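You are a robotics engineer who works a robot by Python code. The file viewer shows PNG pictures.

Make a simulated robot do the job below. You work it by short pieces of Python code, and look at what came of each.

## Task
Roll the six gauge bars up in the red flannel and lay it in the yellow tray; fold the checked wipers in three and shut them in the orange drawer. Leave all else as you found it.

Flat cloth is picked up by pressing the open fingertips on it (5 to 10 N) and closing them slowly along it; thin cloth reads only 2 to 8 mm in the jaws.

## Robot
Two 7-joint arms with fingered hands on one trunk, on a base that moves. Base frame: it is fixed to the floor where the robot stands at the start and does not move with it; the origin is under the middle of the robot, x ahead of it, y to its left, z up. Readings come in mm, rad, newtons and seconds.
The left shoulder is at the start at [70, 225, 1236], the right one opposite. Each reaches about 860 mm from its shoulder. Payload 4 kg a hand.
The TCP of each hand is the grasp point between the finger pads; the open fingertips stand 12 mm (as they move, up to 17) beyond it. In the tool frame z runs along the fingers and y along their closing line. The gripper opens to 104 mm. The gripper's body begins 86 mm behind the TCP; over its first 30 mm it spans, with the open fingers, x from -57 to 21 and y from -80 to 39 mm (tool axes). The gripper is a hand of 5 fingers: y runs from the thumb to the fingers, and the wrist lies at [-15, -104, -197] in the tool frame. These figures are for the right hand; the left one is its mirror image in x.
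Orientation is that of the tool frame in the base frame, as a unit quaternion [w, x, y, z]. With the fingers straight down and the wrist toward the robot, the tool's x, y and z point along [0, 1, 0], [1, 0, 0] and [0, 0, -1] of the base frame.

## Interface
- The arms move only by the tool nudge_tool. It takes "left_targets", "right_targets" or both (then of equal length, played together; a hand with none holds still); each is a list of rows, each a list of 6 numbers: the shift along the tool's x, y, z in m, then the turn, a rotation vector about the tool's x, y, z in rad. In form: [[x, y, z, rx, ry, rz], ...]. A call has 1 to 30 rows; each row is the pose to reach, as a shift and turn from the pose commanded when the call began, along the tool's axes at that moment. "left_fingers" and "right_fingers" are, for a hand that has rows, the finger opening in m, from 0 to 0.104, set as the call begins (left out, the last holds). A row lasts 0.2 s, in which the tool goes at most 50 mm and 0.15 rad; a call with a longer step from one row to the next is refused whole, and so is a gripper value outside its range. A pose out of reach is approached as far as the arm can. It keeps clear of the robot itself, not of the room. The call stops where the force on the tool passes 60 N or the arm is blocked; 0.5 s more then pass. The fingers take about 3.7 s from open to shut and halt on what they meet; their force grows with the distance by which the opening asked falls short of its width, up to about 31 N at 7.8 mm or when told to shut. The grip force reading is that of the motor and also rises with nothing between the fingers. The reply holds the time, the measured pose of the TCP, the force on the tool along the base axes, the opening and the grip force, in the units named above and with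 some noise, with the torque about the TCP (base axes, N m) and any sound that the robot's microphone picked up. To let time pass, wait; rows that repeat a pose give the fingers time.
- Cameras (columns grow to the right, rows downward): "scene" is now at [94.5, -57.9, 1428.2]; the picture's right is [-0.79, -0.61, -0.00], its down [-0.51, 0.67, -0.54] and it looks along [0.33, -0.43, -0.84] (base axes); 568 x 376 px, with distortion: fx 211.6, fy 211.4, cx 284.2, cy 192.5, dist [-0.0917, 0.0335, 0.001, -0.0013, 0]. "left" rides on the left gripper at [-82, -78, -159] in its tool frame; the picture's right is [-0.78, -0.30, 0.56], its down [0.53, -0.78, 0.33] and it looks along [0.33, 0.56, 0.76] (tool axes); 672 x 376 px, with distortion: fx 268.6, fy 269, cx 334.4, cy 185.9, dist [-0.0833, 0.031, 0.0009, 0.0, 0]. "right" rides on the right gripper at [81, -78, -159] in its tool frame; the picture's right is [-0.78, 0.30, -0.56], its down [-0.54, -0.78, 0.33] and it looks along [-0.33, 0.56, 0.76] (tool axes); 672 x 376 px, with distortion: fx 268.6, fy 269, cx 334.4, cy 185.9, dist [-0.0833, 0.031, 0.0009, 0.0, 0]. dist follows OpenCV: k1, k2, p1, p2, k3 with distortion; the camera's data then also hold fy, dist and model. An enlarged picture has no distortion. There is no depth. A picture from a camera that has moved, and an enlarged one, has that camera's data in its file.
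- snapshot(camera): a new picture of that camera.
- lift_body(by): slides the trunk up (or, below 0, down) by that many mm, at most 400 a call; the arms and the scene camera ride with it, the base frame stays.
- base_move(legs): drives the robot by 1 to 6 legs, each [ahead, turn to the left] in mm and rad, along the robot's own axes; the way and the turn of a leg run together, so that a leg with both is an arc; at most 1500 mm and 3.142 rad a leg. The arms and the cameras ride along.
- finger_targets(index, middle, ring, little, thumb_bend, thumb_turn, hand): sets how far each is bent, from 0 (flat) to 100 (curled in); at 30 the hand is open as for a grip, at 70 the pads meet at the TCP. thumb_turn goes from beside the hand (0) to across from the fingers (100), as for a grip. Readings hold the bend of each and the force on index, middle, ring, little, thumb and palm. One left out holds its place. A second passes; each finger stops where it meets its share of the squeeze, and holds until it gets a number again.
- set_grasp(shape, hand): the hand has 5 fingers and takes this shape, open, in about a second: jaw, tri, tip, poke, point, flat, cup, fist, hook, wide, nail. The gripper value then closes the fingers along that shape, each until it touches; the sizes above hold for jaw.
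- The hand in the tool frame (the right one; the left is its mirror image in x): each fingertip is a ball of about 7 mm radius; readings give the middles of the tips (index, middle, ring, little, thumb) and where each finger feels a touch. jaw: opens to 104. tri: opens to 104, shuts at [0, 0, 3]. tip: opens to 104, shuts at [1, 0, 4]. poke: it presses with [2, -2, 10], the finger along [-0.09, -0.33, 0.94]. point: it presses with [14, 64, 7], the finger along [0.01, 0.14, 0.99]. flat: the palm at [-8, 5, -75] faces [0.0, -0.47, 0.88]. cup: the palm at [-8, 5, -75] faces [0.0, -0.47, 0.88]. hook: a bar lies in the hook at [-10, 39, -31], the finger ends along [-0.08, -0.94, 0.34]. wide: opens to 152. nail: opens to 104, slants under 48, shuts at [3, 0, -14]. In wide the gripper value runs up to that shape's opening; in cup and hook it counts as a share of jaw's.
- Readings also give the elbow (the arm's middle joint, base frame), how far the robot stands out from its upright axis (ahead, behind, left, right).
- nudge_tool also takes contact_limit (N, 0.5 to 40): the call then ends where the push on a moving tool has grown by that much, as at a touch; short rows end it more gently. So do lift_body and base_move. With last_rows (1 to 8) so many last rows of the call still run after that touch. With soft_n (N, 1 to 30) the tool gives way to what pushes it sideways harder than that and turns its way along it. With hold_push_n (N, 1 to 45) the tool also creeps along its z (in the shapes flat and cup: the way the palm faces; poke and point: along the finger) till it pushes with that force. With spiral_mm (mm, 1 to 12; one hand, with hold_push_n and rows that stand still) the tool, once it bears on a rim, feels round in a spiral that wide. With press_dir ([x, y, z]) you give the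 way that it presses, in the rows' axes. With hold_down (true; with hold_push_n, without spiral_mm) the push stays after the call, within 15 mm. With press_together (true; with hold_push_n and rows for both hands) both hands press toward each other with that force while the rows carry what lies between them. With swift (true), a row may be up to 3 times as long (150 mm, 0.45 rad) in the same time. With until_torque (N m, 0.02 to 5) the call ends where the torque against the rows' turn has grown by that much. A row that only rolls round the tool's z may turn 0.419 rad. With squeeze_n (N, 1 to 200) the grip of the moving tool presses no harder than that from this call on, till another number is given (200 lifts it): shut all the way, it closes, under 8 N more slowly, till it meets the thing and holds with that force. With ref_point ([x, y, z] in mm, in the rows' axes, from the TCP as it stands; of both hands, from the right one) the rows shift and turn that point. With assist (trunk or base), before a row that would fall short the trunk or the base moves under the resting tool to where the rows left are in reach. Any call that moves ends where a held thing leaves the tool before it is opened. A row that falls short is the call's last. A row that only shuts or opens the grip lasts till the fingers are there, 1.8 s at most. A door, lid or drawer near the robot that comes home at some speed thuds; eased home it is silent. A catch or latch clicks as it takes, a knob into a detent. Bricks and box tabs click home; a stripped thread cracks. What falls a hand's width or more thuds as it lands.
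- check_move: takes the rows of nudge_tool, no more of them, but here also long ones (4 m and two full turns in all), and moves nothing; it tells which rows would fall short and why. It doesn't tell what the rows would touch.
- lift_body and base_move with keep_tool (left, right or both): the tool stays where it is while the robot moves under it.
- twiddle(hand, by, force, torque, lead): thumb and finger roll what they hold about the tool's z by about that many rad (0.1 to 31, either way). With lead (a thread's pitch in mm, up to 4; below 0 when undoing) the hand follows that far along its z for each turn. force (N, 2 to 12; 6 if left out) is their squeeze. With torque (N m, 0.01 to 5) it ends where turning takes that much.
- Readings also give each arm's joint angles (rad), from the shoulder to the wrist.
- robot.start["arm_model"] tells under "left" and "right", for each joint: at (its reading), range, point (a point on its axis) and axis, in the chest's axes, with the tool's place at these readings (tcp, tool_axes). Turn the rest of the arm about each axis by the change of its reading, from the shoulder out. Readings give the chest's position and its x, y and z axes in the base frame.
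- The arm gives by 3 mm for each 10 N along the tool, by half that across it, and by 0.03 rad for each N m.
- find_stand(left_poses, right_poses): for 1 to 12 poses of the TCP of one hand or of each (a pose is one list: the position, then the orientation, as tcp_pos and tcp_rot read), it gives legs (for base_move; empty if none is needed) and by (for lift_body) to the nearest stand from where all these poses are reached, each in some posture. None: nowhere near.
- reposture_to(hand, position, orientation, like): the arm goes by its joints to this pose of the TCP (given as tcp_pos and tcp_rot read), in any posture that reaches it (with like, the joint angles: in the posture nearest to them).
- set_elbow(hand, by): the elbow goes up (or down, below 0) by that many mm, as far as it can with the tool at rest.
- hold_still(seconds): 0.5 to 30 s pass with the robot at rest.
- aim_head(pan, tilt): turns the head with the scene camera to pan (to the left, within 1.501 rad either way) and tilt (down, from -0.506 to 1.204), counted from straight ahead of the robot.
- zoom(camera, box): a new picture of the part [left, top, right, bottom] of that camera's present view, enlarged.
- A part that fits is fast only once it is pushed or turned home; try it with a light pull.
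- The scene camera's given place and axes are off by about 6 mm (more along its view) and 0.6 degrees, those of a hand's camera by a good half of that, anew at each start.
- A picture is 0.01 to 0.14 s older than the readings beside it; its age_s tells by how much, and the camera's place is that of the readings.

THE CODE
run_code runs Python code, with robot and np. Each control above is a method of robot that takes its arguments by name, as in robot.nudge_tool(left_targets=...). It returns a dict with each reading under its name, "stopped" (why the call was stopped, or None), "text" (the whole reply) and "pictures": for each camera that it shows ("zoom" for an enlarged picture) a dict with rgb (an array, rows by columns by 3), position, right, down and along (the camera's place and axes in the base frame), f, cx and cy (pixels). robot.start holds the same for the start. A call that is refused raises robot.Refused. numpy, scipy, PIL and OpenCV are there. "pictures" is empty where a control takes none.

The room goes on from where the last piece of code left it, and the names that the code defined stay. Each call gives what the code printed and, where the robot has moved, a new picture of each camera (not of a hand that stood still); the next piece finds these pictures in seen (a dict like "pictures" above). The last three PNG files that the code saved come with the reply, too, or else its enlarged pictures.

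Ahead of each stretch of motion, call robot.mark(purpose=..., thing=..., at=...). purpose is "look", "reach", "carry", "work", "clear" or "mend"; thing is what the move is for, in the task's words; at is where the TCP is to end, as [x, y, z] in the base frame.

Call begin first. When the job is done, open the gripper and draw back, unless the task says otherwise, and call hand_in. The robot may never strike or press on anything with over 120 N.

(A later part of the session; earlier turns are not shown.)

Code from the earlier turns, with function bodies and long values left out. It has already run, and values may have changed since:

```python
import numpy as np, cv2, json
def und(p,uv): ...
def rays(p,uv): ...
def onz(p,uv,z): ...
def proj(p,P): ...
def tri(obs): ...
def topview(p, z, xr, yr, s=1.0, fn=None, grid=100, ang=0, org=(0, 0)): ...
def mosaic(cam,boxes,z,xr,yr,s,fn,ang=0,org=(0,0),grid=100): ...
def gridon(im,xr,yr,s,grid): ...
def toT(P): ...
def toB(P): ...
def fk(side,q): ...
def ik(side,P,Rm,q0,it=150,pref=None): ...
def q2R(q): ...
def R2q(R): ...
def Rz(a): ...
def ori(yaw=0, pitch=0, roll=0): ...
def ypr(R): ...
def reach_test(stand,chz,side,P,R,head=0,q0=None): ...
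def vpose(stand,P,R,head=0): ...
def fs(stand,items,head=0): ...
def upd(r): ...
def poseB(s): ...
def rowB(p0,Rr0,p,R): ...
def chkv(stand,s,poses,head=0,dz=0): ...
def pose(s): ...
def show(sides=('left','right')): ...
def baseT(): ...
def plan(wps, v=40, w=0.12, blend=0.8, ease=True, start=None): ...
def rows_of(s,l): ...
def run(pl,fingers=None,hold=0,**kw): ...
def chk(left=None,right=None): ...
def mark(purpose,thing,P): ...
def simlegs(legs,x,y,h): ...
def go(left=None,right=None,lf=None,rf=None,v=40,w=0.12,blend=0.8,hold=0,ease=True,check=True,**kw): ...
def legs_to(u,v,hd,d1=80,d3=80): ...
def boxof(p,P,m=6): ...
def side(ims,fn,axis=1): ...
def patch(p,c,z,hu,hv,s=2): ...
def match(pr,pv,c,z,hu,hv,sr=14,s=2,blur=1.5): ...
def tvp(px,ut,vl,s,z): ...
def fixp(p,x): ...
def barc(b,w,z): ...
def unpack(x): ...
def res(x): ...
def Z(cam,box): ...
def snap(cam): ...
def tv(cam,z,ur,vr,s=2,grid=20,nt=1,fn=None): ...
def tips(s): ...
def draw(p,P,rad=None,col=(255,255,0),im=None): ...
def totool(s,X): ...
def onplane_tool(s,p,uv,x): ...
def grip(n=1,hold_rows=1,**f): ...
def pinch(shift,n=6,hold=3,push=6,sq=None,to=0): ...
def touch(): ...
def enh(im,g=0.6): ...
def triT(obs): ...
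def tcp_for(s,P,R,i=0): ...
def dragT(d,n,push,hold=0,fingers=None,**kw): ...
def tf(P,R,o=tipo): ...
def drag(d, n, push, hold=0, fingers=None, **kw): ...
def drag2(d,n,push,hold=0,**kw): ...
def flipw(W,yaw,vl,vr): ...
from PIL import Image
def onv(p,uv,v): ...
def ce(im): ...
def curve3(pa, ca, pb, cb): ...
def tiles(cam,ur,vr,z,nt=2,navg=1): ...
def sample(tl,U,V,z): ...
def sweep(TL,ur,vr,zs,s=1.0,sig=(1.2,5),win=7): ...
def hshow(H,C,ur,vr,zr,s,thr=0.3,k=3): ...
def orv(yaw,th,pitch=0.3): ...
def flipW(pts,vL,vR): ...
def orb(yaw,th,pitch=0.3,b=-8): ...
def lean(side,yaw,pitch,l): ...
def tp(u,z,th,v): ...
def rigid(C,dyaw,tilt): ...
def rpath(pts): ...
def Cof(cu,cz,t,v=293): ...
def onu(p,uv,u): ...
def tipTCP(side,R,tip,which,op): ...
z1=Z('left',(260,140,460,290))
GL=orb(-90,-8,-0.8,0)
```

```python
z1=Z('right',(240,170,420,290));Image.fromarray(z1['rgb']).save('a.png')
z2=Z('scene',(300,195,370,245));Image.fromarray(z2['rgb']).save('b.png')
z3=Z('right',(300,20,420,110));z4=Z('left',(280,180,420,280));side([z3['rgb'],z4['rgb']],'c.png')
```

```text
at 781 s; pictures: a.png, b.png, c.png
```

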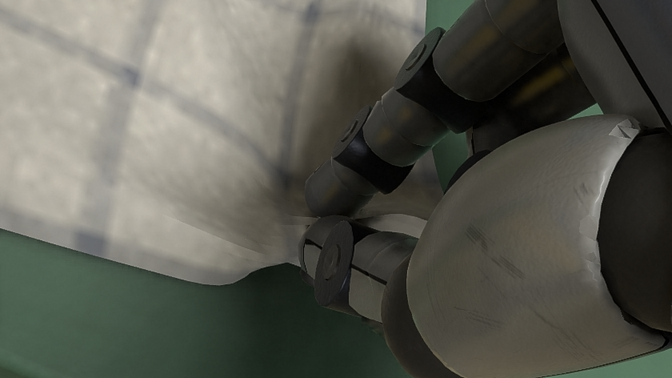

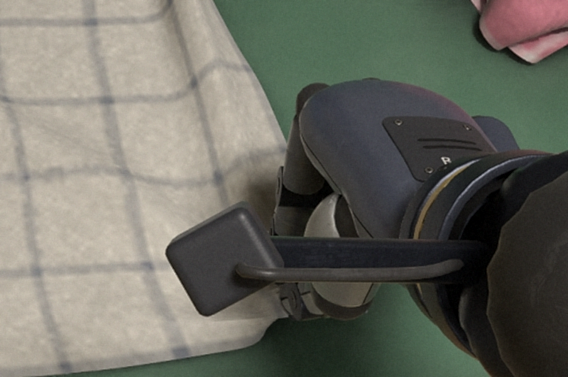

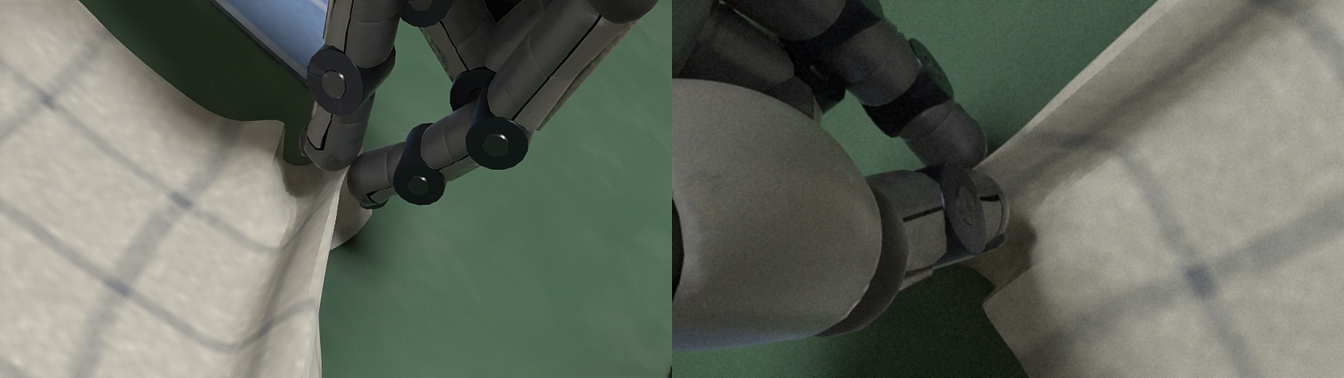

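```python
def cf(O,ang):
    a=np.radians(ang);es=np.array([np.sin(a),-np.cos(a)]);et=np.array([np.cos(a),np.sin(a)])
    return lambda x,t,h:np.r_[np.array(O,float)+x*es+t*et,827+h]
CF=cf((703,-4),4)
GL=orb(-90,-8,-0.8,4);GR=lean('right',4,0.8,6)
Lp=[CF(270,112,48),CF(118,112,202),CF(0,112,92)]
Rp=[CF(280,-97,52),CF(118,-97,214),CF(0,-97,104)]
print(np.round(Lp),np.round(Rp))
chk(left=[(p,GL) for p in Lp+[CF(74,112,15)]],right=[(p,GR) for p in Rp+[CF(86,-97,15)]])
```

```text
[[ 834. -266.  875.]
 [ 823. -114. 1029.]
 [ 815.    4.  919.]] [[ 626. -290.  879.]
 [ 614. -128. 1041.]
 [ 606.  -11.  931.]]
chk: every row is in reach
at 781 s; pictures: scene
```

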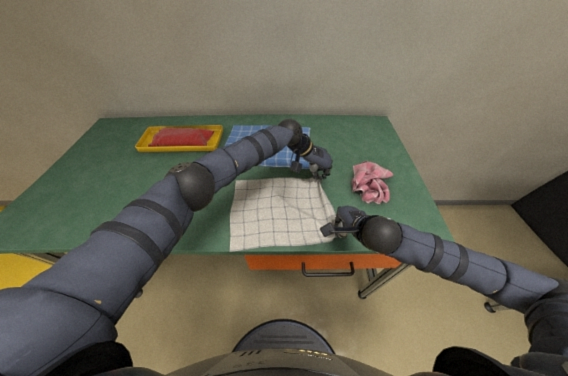

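```python
mark('work','fold the white wiper',Lp[2])
go(left=[(p,GL) for p in Lp[:2]],right=[(p,GR) for p in Rp[:2]],v=[10,20],blend=0.3);show(['left','right'])
im=tv('scene',823,(540,940),(-320,140),2,40,3,'a.png')
```

```text
t 785.2 stopped None
left [ 823.5 -112.7 1029.4] ypr [-85.7  -0.6   8.1] open 3.9 grip 13.9 F [ 0.2  0.4 -0.3] ff [0.0, 0.0, 0.0, 0.0, 0.0, 0.1] elb [ 571.  189. 1177.] q [1.49, 0.49, -1.33, 1.29, 1.78, -1.19, -0.8]
right [ 615.  -127.8 1040.2] ypr [3.7 0.8 5.7] open 0.0 grip 6.2 F [ 0.8 -0.4 -1.4] ff [0.0, 0.0, 0.1, 0.0, 0.0, 0.0] elb [ 592. -451. 1132.] q [1.36, 0.22, -1.26, 2.18, 0.83, -1.93, 1.64]
  > left joints allow a turn about the tool's z of: [1.222, -3.665]
  > right joints allow a turn about the tool's z of: [1.396, -4.363]
at 786 s; pictures: scene, right, left, a.png
```

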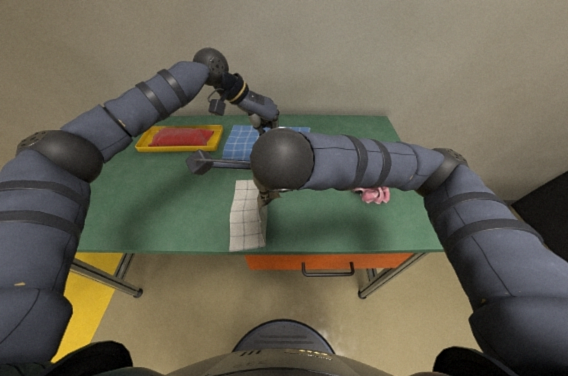

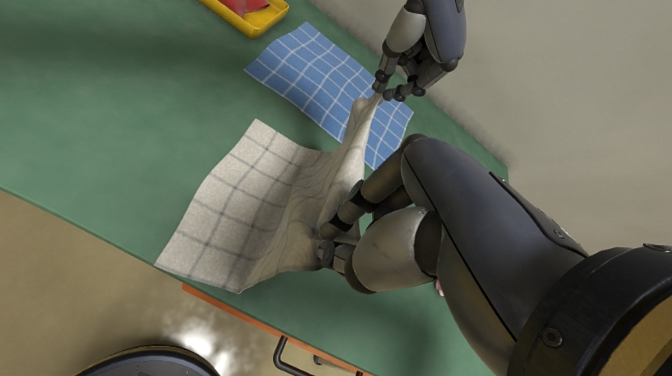

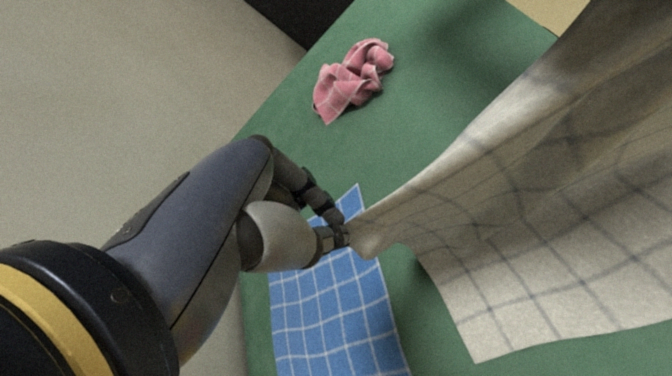

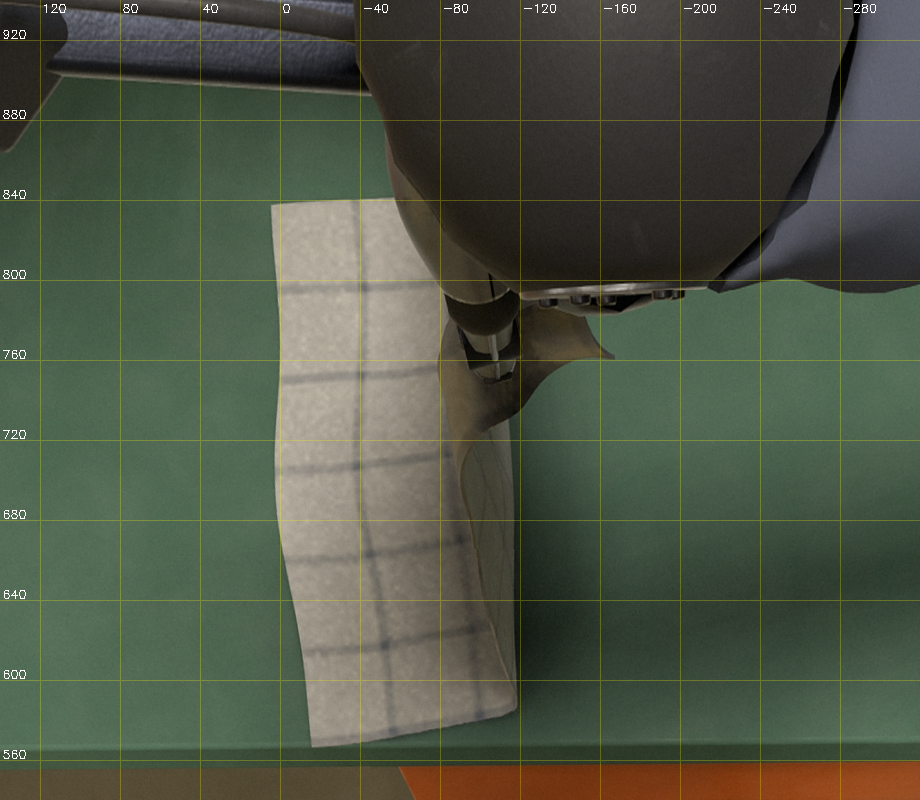

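```python
ims=[tv(c,823,(540,900),(-200,60),2,40,2) for c in ['left','right']]
side(ims,'a.png')
z1=Z('right',(260,180,400,290));z2=Z('right',(320,60,420,160));side([z1['rgb'],z2['rgb']],'b.png')
```

```text
at 786 s; pictures: a.png, b.png
```

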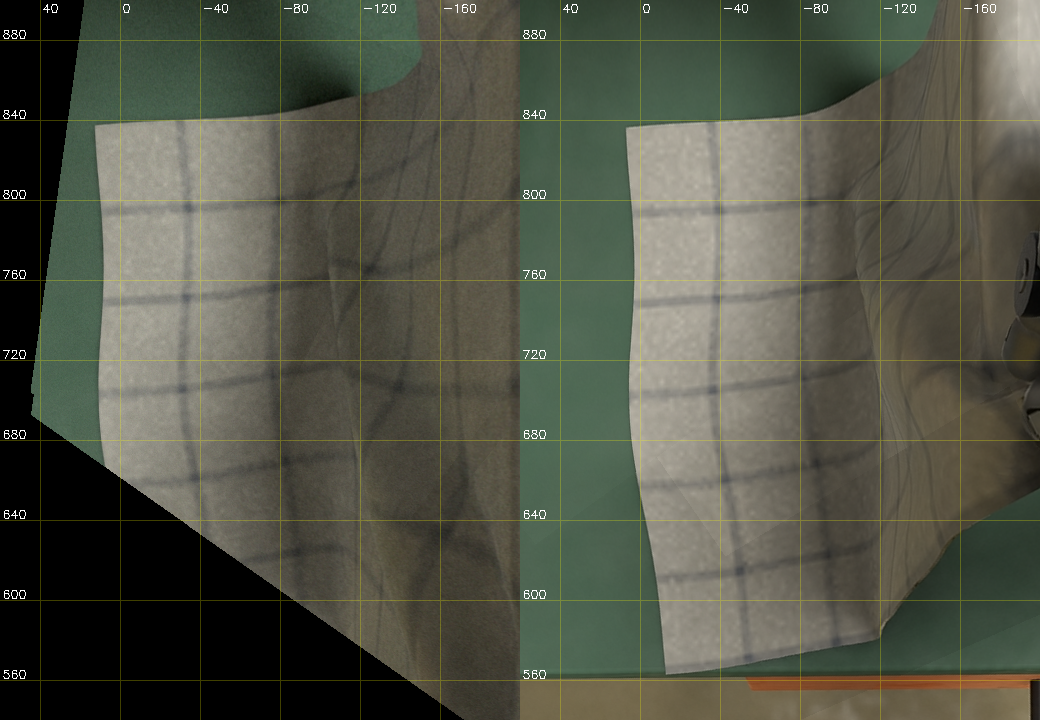

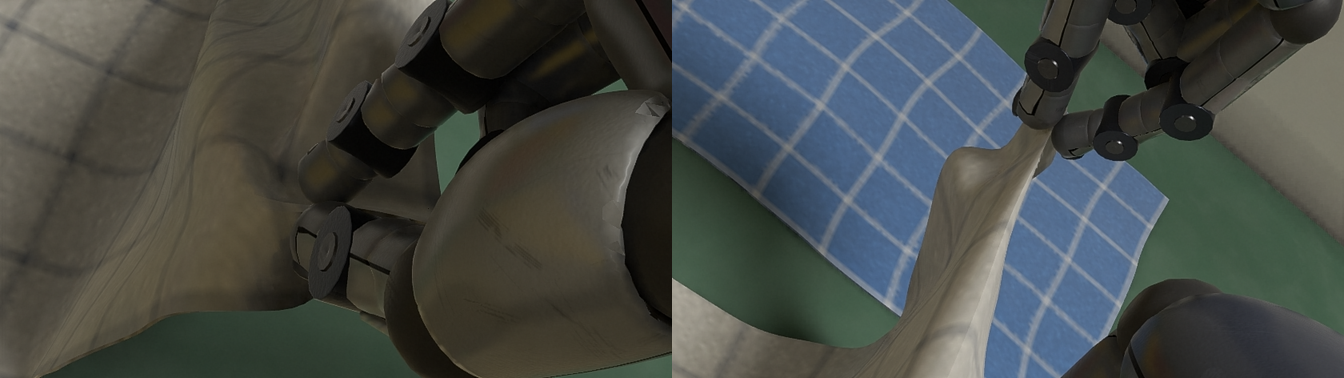

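```python
Lp=[CF(108,112,184),CF(0,112,77)]
Rp=[CF(108,-97,196),CF(0,-97,89)]
go(left=[(p,GL) for p in Lp],right=[(p,GR) for p in Rp],v=[12,18],blend=0.8);show(['left','right'])
ims=[tv(c,828,(540,900),(-200,80),1.6,40,2) for c in ['left','scene','right']]
side(ims,'a.png')
```

```text
t 788.8 stopped None
left [814.3   3.9 903.8] ypr [-86.2  -0.7   8. ] open 3.9 grip 14.3 F [ 0.8 -0.8  0.4] ff [0.0, 0.0, 0.1, 0.0, 0.0, 0.0] elb [ 522.  252. 1116.] q [1.24, 0.71, -1.31, 1.3, 1.81, -1.1, -1.12]
right [605.5 -10.  916.1] ypr [4.3 0.5 6. ] open 0.0 grip 6.3 F [-1.9 -0.8 -0.9] ff [0.1, 0.1, 0.0, 0.0, 0.1, 0.0] elb [ 587. -353. 1109.] q [1.31, -0.08, -1.64, 1.82, 0.64, -1.67, 1.83]
  > left joints allow a turn about the tool's z of: [1.92, -3.84]
  > right joints allow a turn about the tool's z of: [1.047, -1.396]
at 791 s; pictures: scene, right, left, a.png
```

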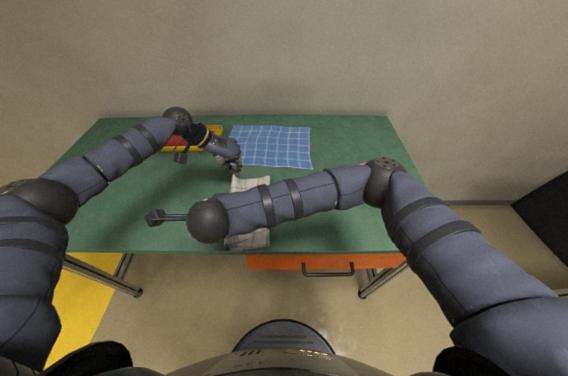

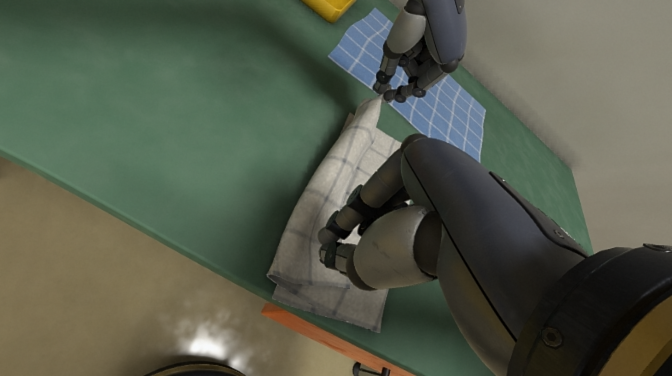

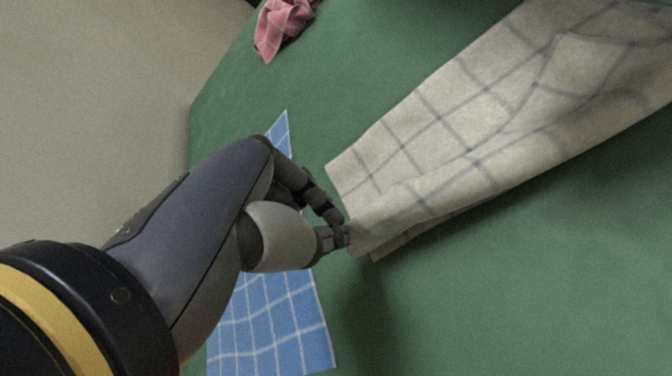

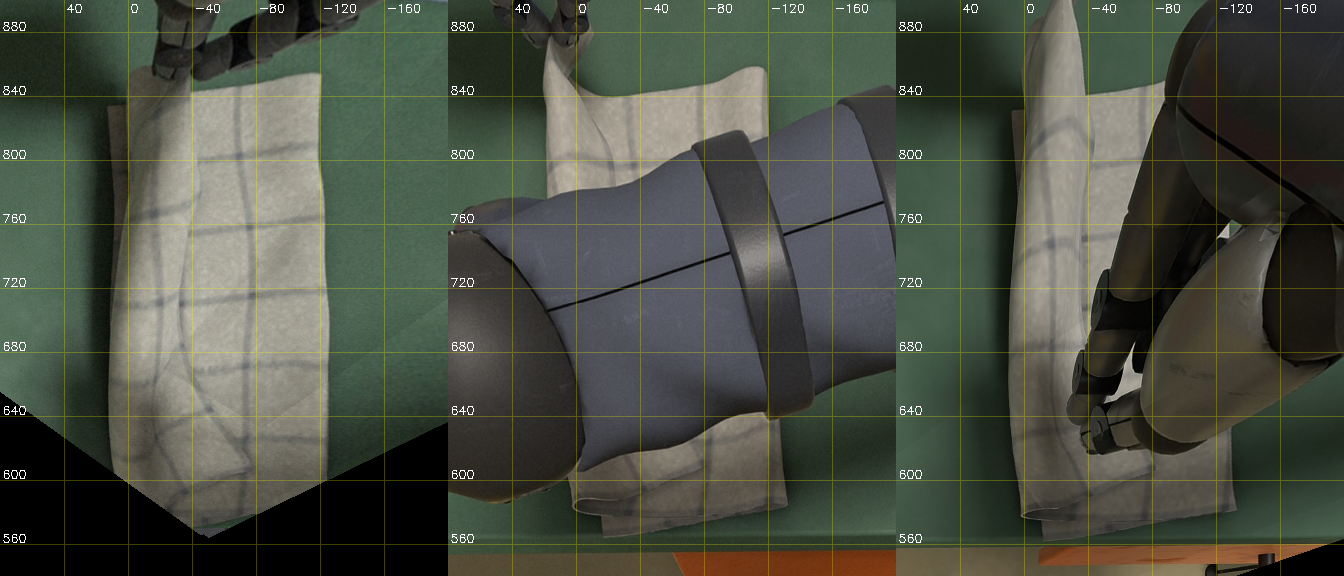

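```python
z1=Z('left',(480,0,672,130));Image.fromarray(z1['rgb']).save('a.png')
z2=Z('right',(240,190,420,340));Image.fromarray(z2['rgb']).save('b.png')
z3=Z('scene',(210,220,290,260));Image.fromarray(z3['rgb']).save('c.png')
```

```text
at 791 s; pictures: a.png, b.png, c.png
```

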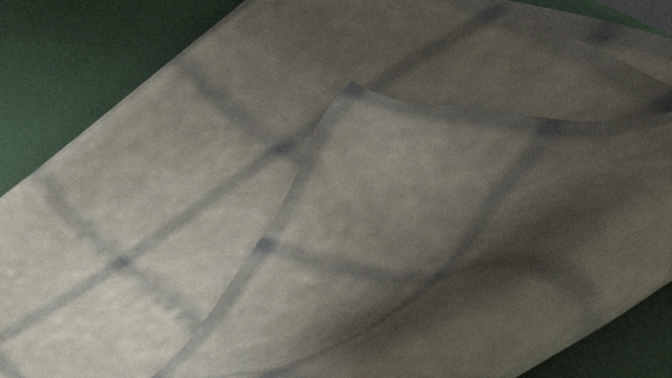

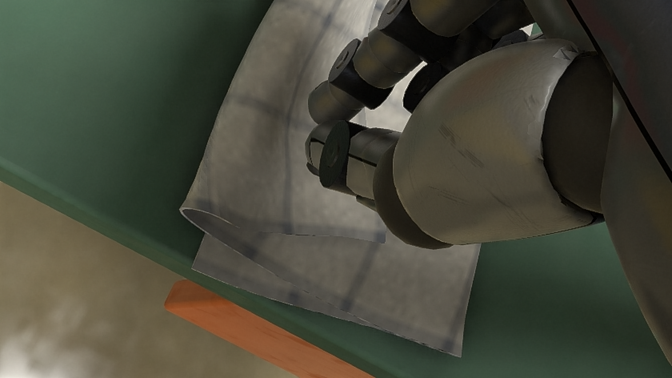

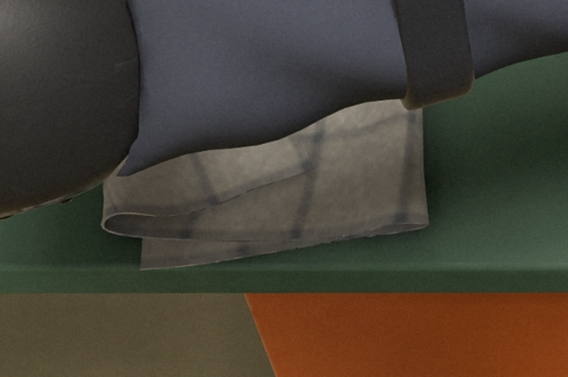

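```python
Lp=[CF(40,115,42),CF(78,118,17)]
go(left=[(p,GL) for p in Lp],right=[((600,-110,925),GR),((600,-215,930),lean('right',4,0.8,10))],rf=30,v=[22,22],blend=0.8);show(['left','right'])
ims=[tv(c,828,(540,900),(-200,80),1.6,40,2) for c in ['left','scene','right']]
side(ims,'a.png')
```

```text
t 793.5 stopped None
left [826.8 -73.6 843.5] ypr [-85.7  -0.7   7.9] open 3.9 grip 13.7 F [-0.   1.1 -0.1] ff [0.0, 0.0, 0.0, 0.0, 0.1, 0.0] elb [ 550.  195. 1089.] q [1.19, 0.51, -1.38, 1.16, 1.74, -0.96, -1.08]
right [ 599.8 -215.3  929.6] ypr [4.1 1.2 9.9] open 30.4 grip 0.1 F [ 0.2 -0.7 -1.9] ff [0.1, 0.0, 0.1, 0.0, 0.0, 0.0] elb [ 540. -579. 1128.] q [1.33, 0.64, -1.66, 2.41, 0.58, -1.51, 1.79]
  > left joints allow a turn about the tool's z of: [0.873, -3.665]
  > right joints allow a turn about the tool's z of: [1.222, -1.222]
at 794 s; pictures: scene, right, left, a.png
```

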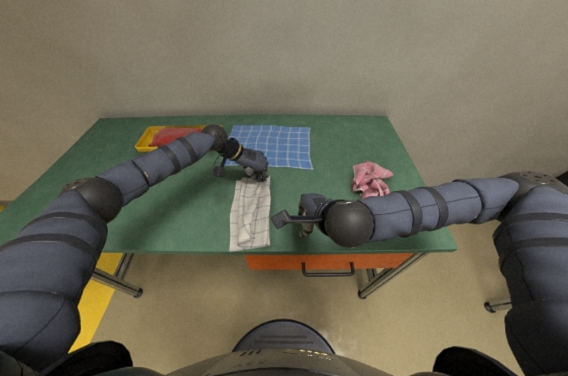

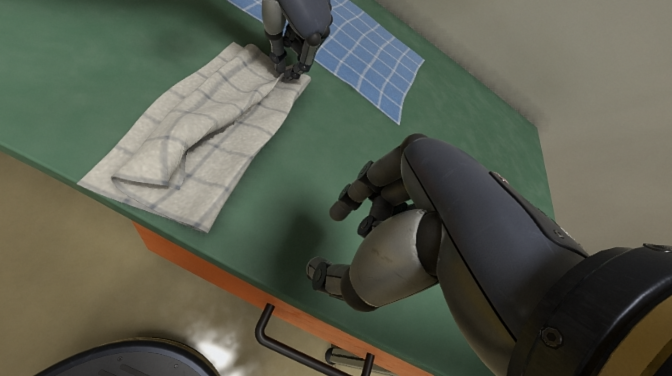

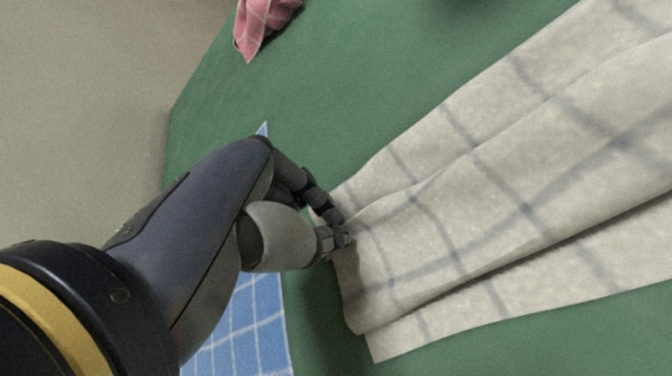

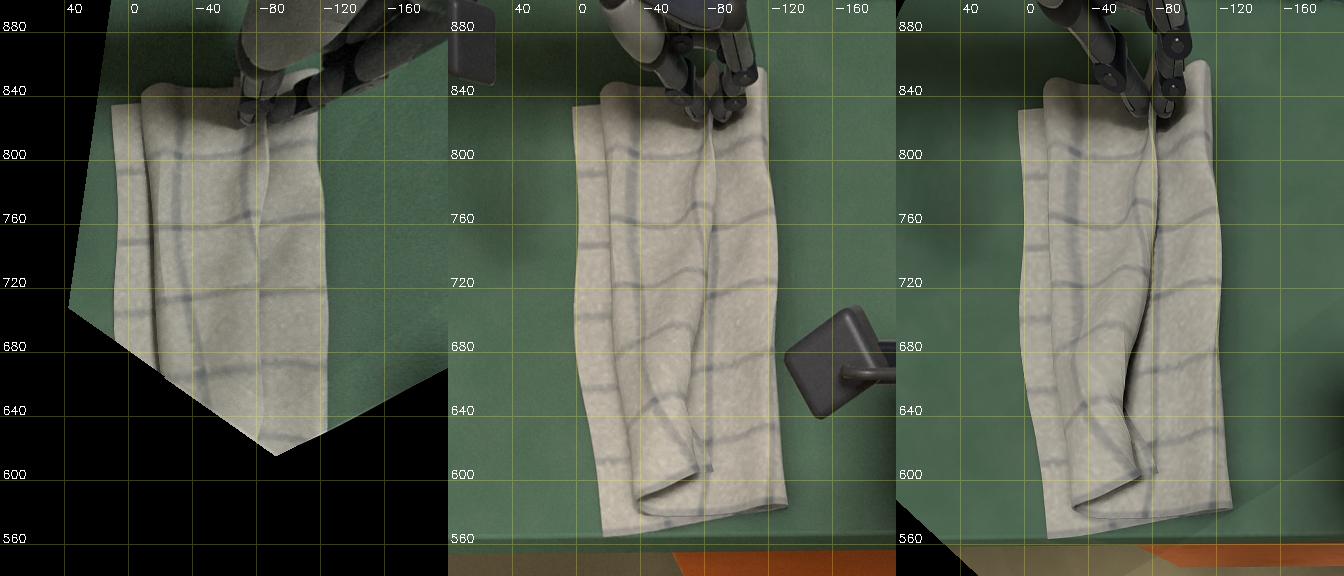

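```python
mark('mend','white wiper',CF(2,113,76))
go(left=[(CF(45,116,48),GL),(CF(0,113,76),GL)],v=14,blend=0.8);show(['left'])
ims=[tv(c,828,(540,900),(-200,80),1.6,40,2) for c in ['left','scene','right']]
side(ims,'a.png')
z2=Z('right',(60,20,340,250));Image.fromarray(z2['rgb']).save('b.png')
```

```text
t 795.9 stopped None
left [815.4   3.3 903.6] ypr [-85.8  -1.3   8. ] open 3.9 grip 13.8 F [ 0.7 -0.9 -0.6] ff [0.0, 0.0, 0.1, 0.0, 0.1, 0.0] elb [ 523.  251. 1119.] q [1.26, 0.71, -1.34, 1.3, 1.81, -1.09, -1.11]
  > left joints allow a turn about the tool's z of: [1.92, -3.84]
at 797 s; pictures: scene, left, a.png, b.png
```

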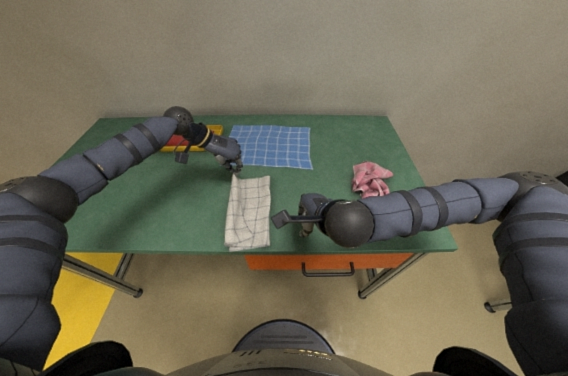

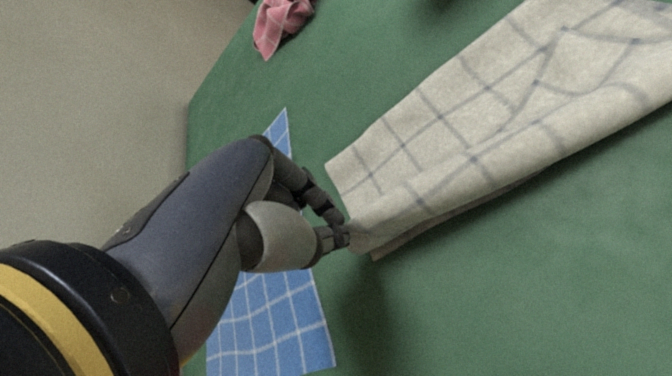

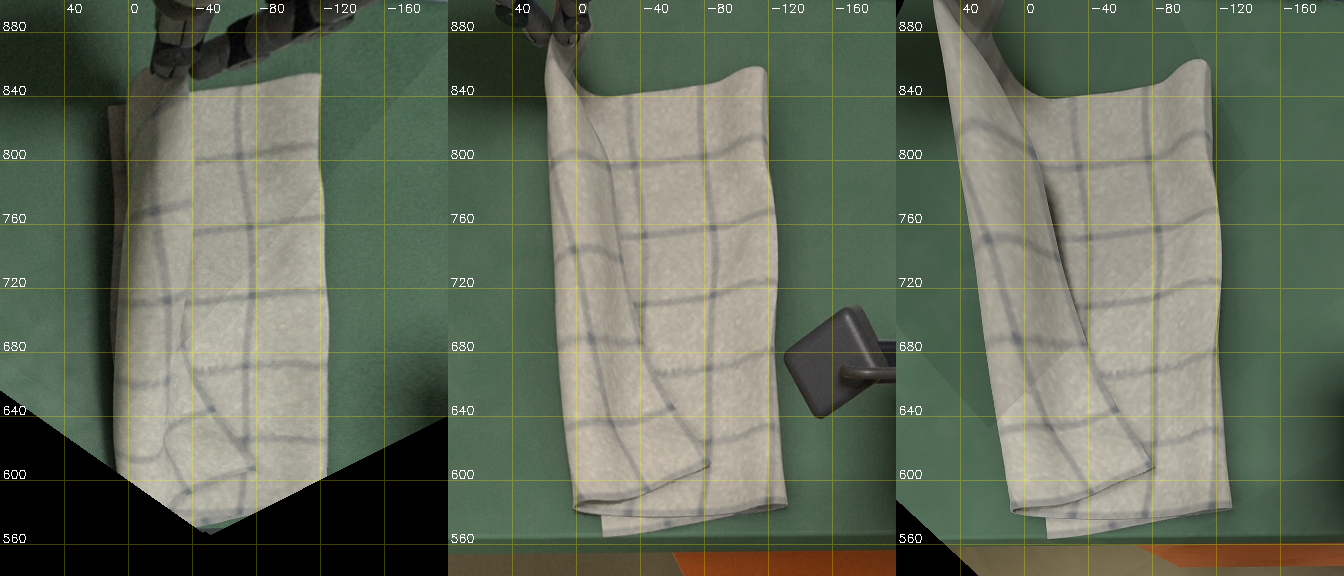

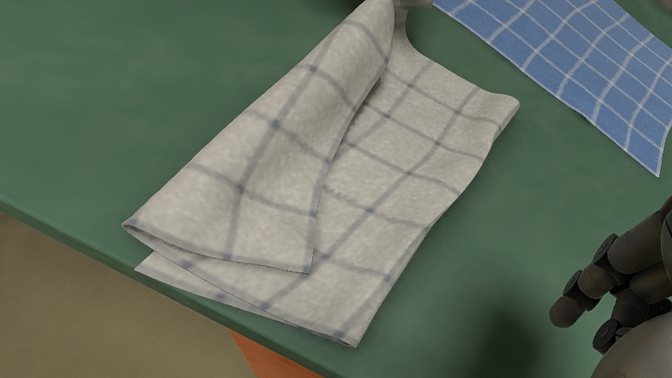

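```python
GR=ori(77,0.8,0)
mark('mend','white wiper, near corner',(606,-94,836))
go(right=[((603,-130,885),ori(55,0.8,3)),((606,-94,856),GR),((606,-94,842),GR)],rf=38,v=[22,18,8],w=0.14);show(['right']);print(tips('right'))
ims=[tv(c,828,(540,700),(-180,20),3,20,2) for c in ['scene','right']]
side(ims,'a.png')
```

```text
t 800.1 stopped None
right [606.2 -93.4 842.2] ypr [77.   0.9  0.2] open 37.1 grip 0.1 F [-0.5 -0.1 -1.2] ff [0.0, 0.1, 0.0, 0.1, 0.0, 0.0] elb [ 589. -488. 1159.] q [1.48, 0.33, -1.98, 1.87, 1.04, -0.56, 0.47]
  > right joints allow a turn about the tool's z of: [2.618, -0.175]
[[ 611.67  -67.84  838.31]
 [ 613.13 -100.41  888.7 ]
 [ 629.51 -106.92  897.8 ]
 [ 640.56 -110.29  904.05]
 [ 599.94 -119.43  837.78]]
at 800 s; pictures: scene, right, a.png
```

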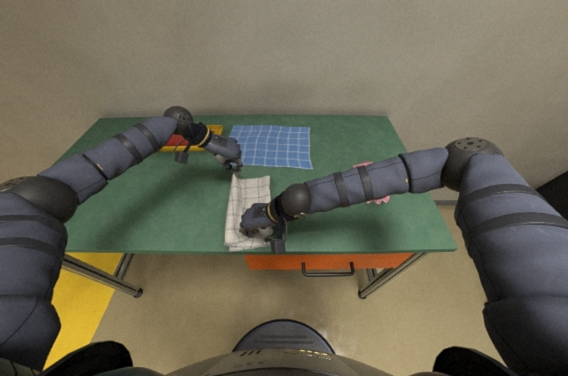

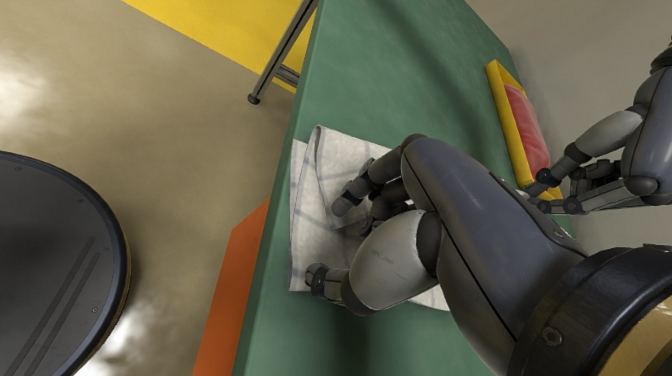

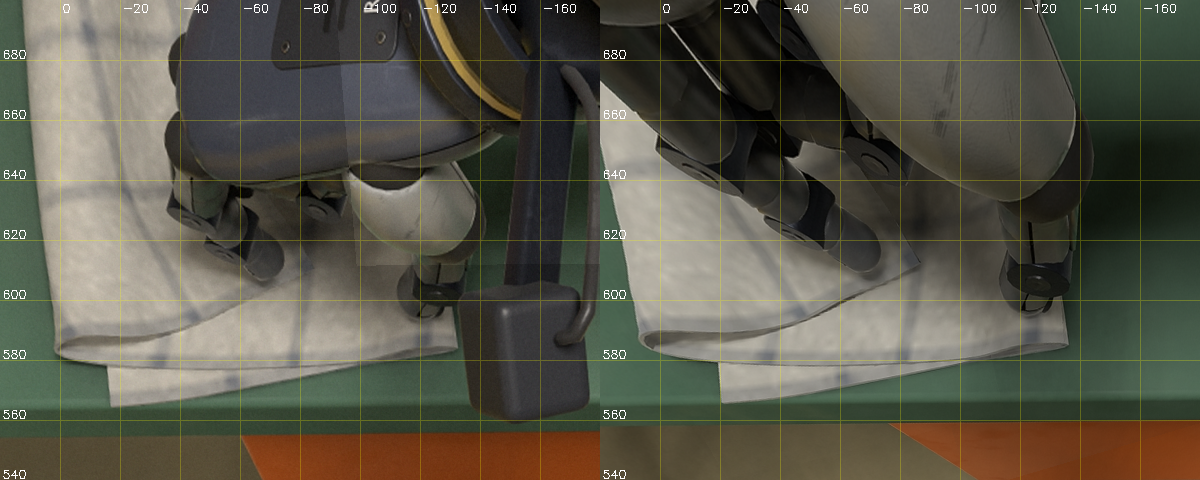

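```python
go(right=[((609,-94,835.5),GR)],v=5)
pinch({'right':0},n=1,hold=3,push=6,to=37);show(['right'])
pinch({'right':-15},n=6,hold=1,push=6,sq=10,to=7);show(['right']);print(tips('right'))
ims=[tv(c,828,(540,700),(-180,20),3,20,2) for c in ['scene','right']]
side(ims,'a.png')
```

```text
t 802.0 stopped None
right [608.5 -93.6 833.4] ypr [76.9  0.9  0.2] open 37.8 grip 0.0 F [ 0.1 -0.8  6.1] ff [0.1, 0.0, 0.1, 0.0, 0.1, 0.0] elb [ 588. -487. 1153.] q [1.46, 0.33, -1.98, 1.85, 1.03, -0.55, 0.46]
  > right joints allow a turn about the tool's z of: [2.618, -0.175]
t 804.0 stopped None
right [ 605.8 -107.   833.5] ypr [76.9  1.2  0.1] open 5.1 grip 1.6 F [0.6 1.8 6.7] ff [0.0, 0.0, 0.0, 0.0, 0.1, 0.1] elb [ 584. -501. 1152.] q [1.46, 0.37, -1.99, 1.89, 1.02, -0.54, 0.46]
  > right joints allow a turn about the tool's z of: [2.618, -0.175]
[[ 606.93  -97.76  829.69]
 [ 613.05 -113.57  889.39]
 [ 629.14 -119.94  896.5 ]
 [ 639.11 -123.93  902.34]
 [ 604.77 -116.29  831.41]]
at 804 s; pictures: scene, right, a.png
```

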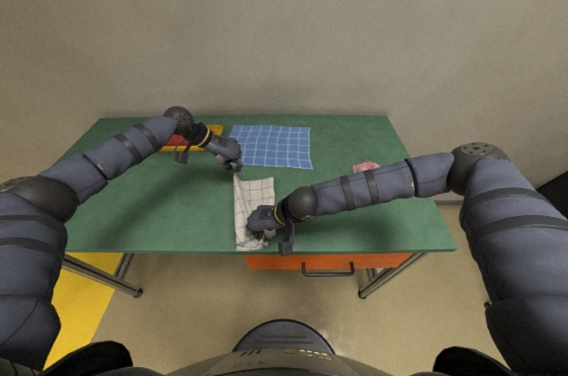

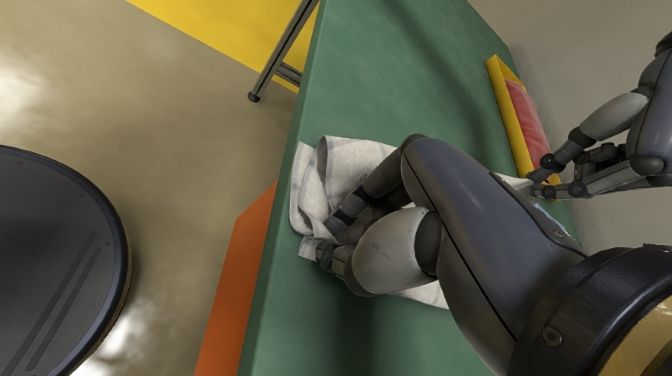

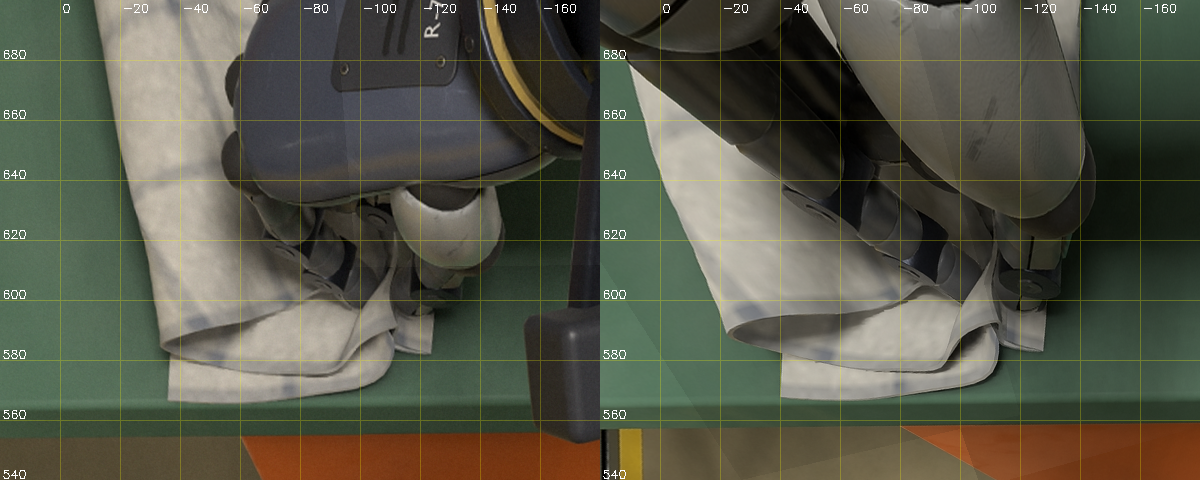

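```python
pinch({'right':12},n=5,hold=1,push=5,to=29);show(['right']);print(tips('right'))
ims=[tv(c,828,(540,700),(-180,20),3,20,2) for c in ['scene','right']]
side(ims,'a.png')
```

```text
t 805.7 stopped None
right [607.9 -96.5 830.9] ypr [76.9  0.9  0.2] open 24.6 grip 4.5 F [ 0.1 -1.2  2.1] ff [0.0, 0.1, 0.0, 0.0, 0.0, 0.1] elb [ 586. -490. 1150.] q [1.45, 0.34, -1.98, 1.86, 1.03, -0.55, 0.46]
  > right joints allow a turn about the tool's z of: [2.618, -0.175]
[[ 608.86  -85.06  829.78]
 [ 615.65 -102.91  882.91]
 [ 631.3  -109.47  890.91]
 [ 641.16 -113.49  895.55]
 [ 604.39 -106.01  830.44]]
at 807 s; pictures: scene, right, a.png
```

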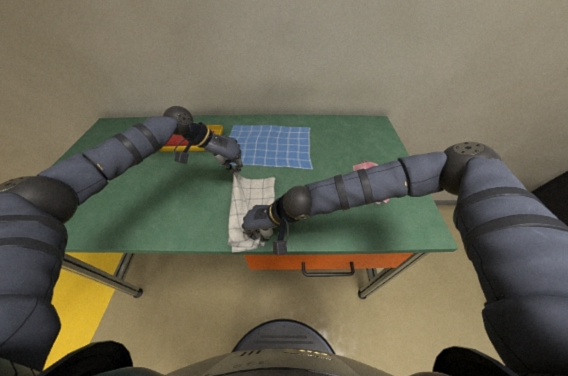

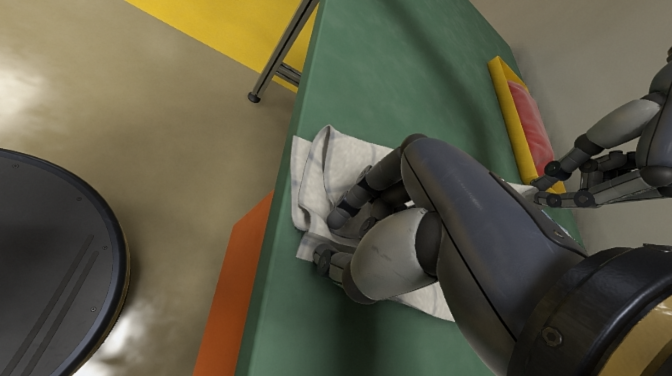

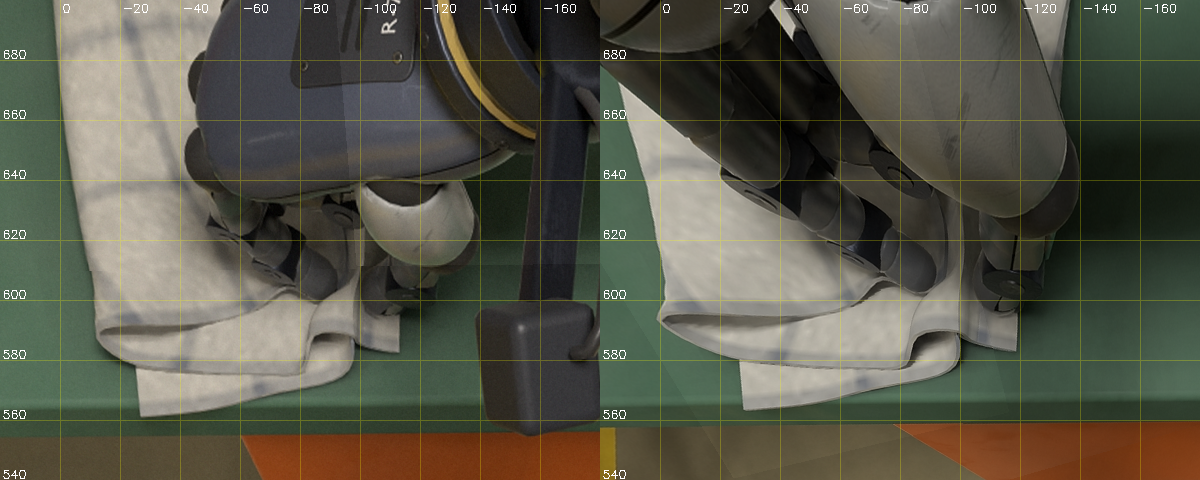

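```python
go(right=[((608,-97,834.5),GR)],rf=38,v=1,hold=2)
go(right=[((608,-100,850),GR),((600,-150,890),GR)],v=[8,20])
show(['right'])
ims=[tv(c,828,(540,900),(-200,80),1.6,40,2) for c in ['left','scene','right']]
side(ims,'a.png')
z2=Z('right',(240,60,480,260));Image.fromarray(z2['rgb']).save('b.png')
```

```text
t 812.1 stopped None
right [ 599.8 -149.5  891.2] ypr [77.   0.5 -0.4] open 35.9 grip 0.1 F [ 0.   0.4 -0.5] ff [0.0, 0.0, 0.0, 0.0, 0.1, 0.0] elb [ 568. -545. 1201.] q [1.62, 0.52, -1.99, 2.06, 1.16, -0.58, 0.39]
  > right joints allow a turn about the tool's z of: [2.443, -0.175]
at 812 s; pictures: scene, right, a.png, b.png
```

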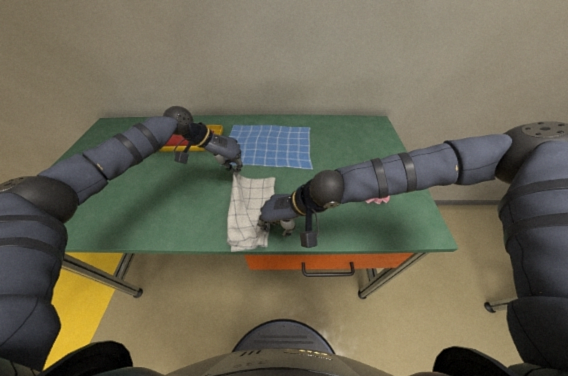

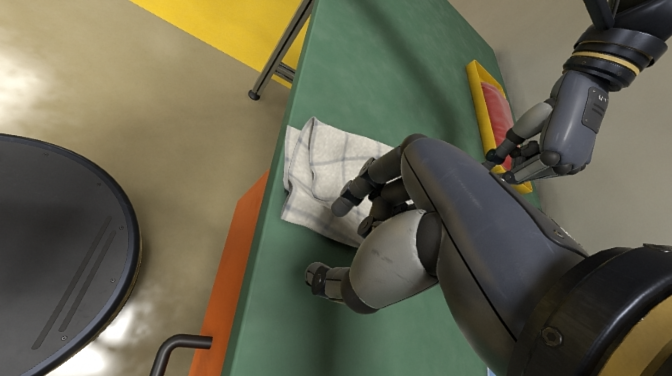

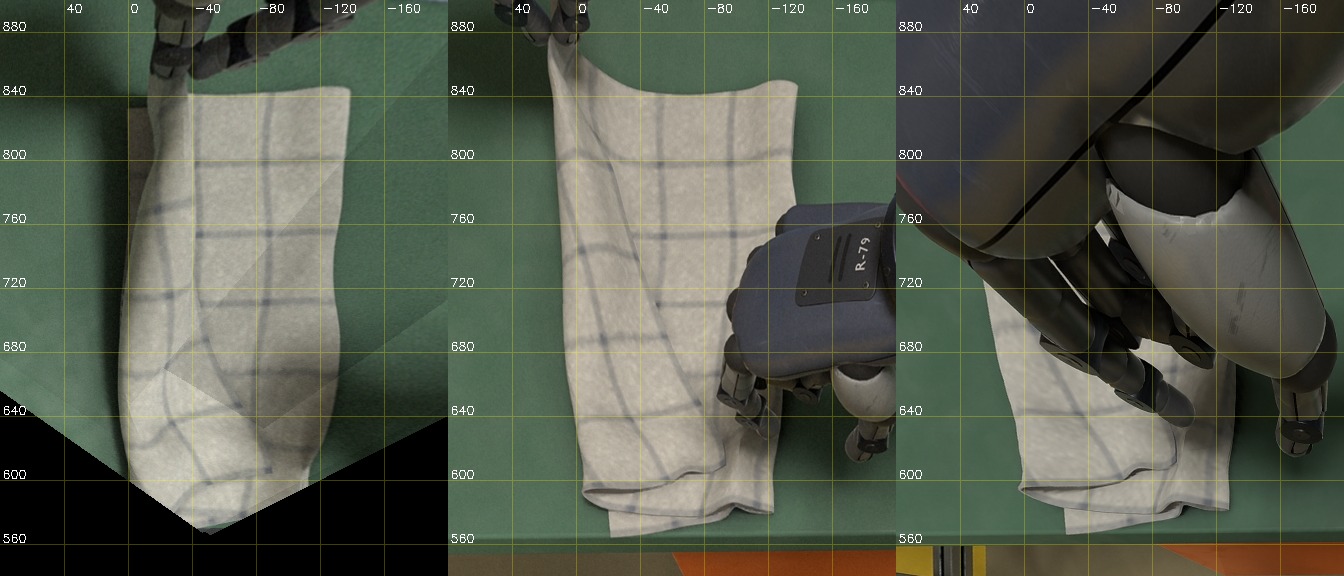

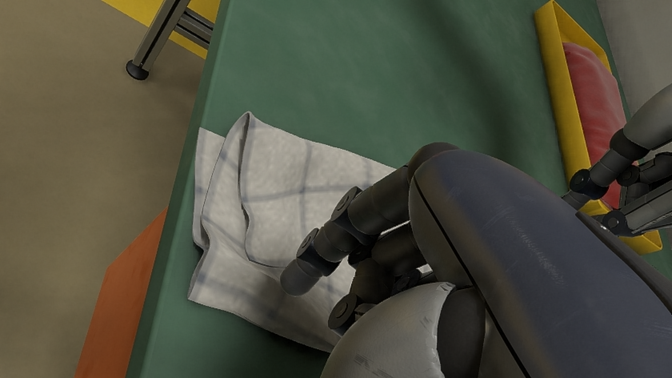

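```python
GR=ori(75,18,0)
go(left=[(CF(50,116,124),GL)],right=[((660,-170,880),GR)],v=12);show(['left','right'])
ims=[tv(c,828,(540,900),(-200,80),1.6,40,2) for c in ['left','scene','right']]
side(ims,'a.png')
z2=Z('right',(240,60,480,260));Image.fromarray(z2['rgb']).save('b.png')
```

```text
t 814.1 stopped None
left [821.9 -45.8 951.4] ypr [-85.8  -0.8   7.9] open 3.9 grip 13.7 F [1.1 1.8 1.2] ff [0.0, 0.1, 0.0, 0.0, 0.1, 0.1] elb [ 545.  228. 1136.] q [1.34, 0.62, -1.32, 1.31, 1.78, -1.13, -0.97]
right [ 659.8 -170.5  879.4] ypr [75.1 17.9  0. ] open 36.3 grip 0.1 F [-0.6 -0.1  0.4] ff [0.0, 0.0, 0.0, 0.1, 0.0, 0.0] elb [ 547. -583. 1191.] q [1.59, 0.65, -2.13, 1.92, 1.39, -0.1, 0.0]
  > left joints allow a turn about the tool's z of: [1.92, -3.84]
  > right joints allow a turn about the tool's z of: [0.0, 0.0]
at 814 s; pictures: scene, right, left, a.png, b.png
```

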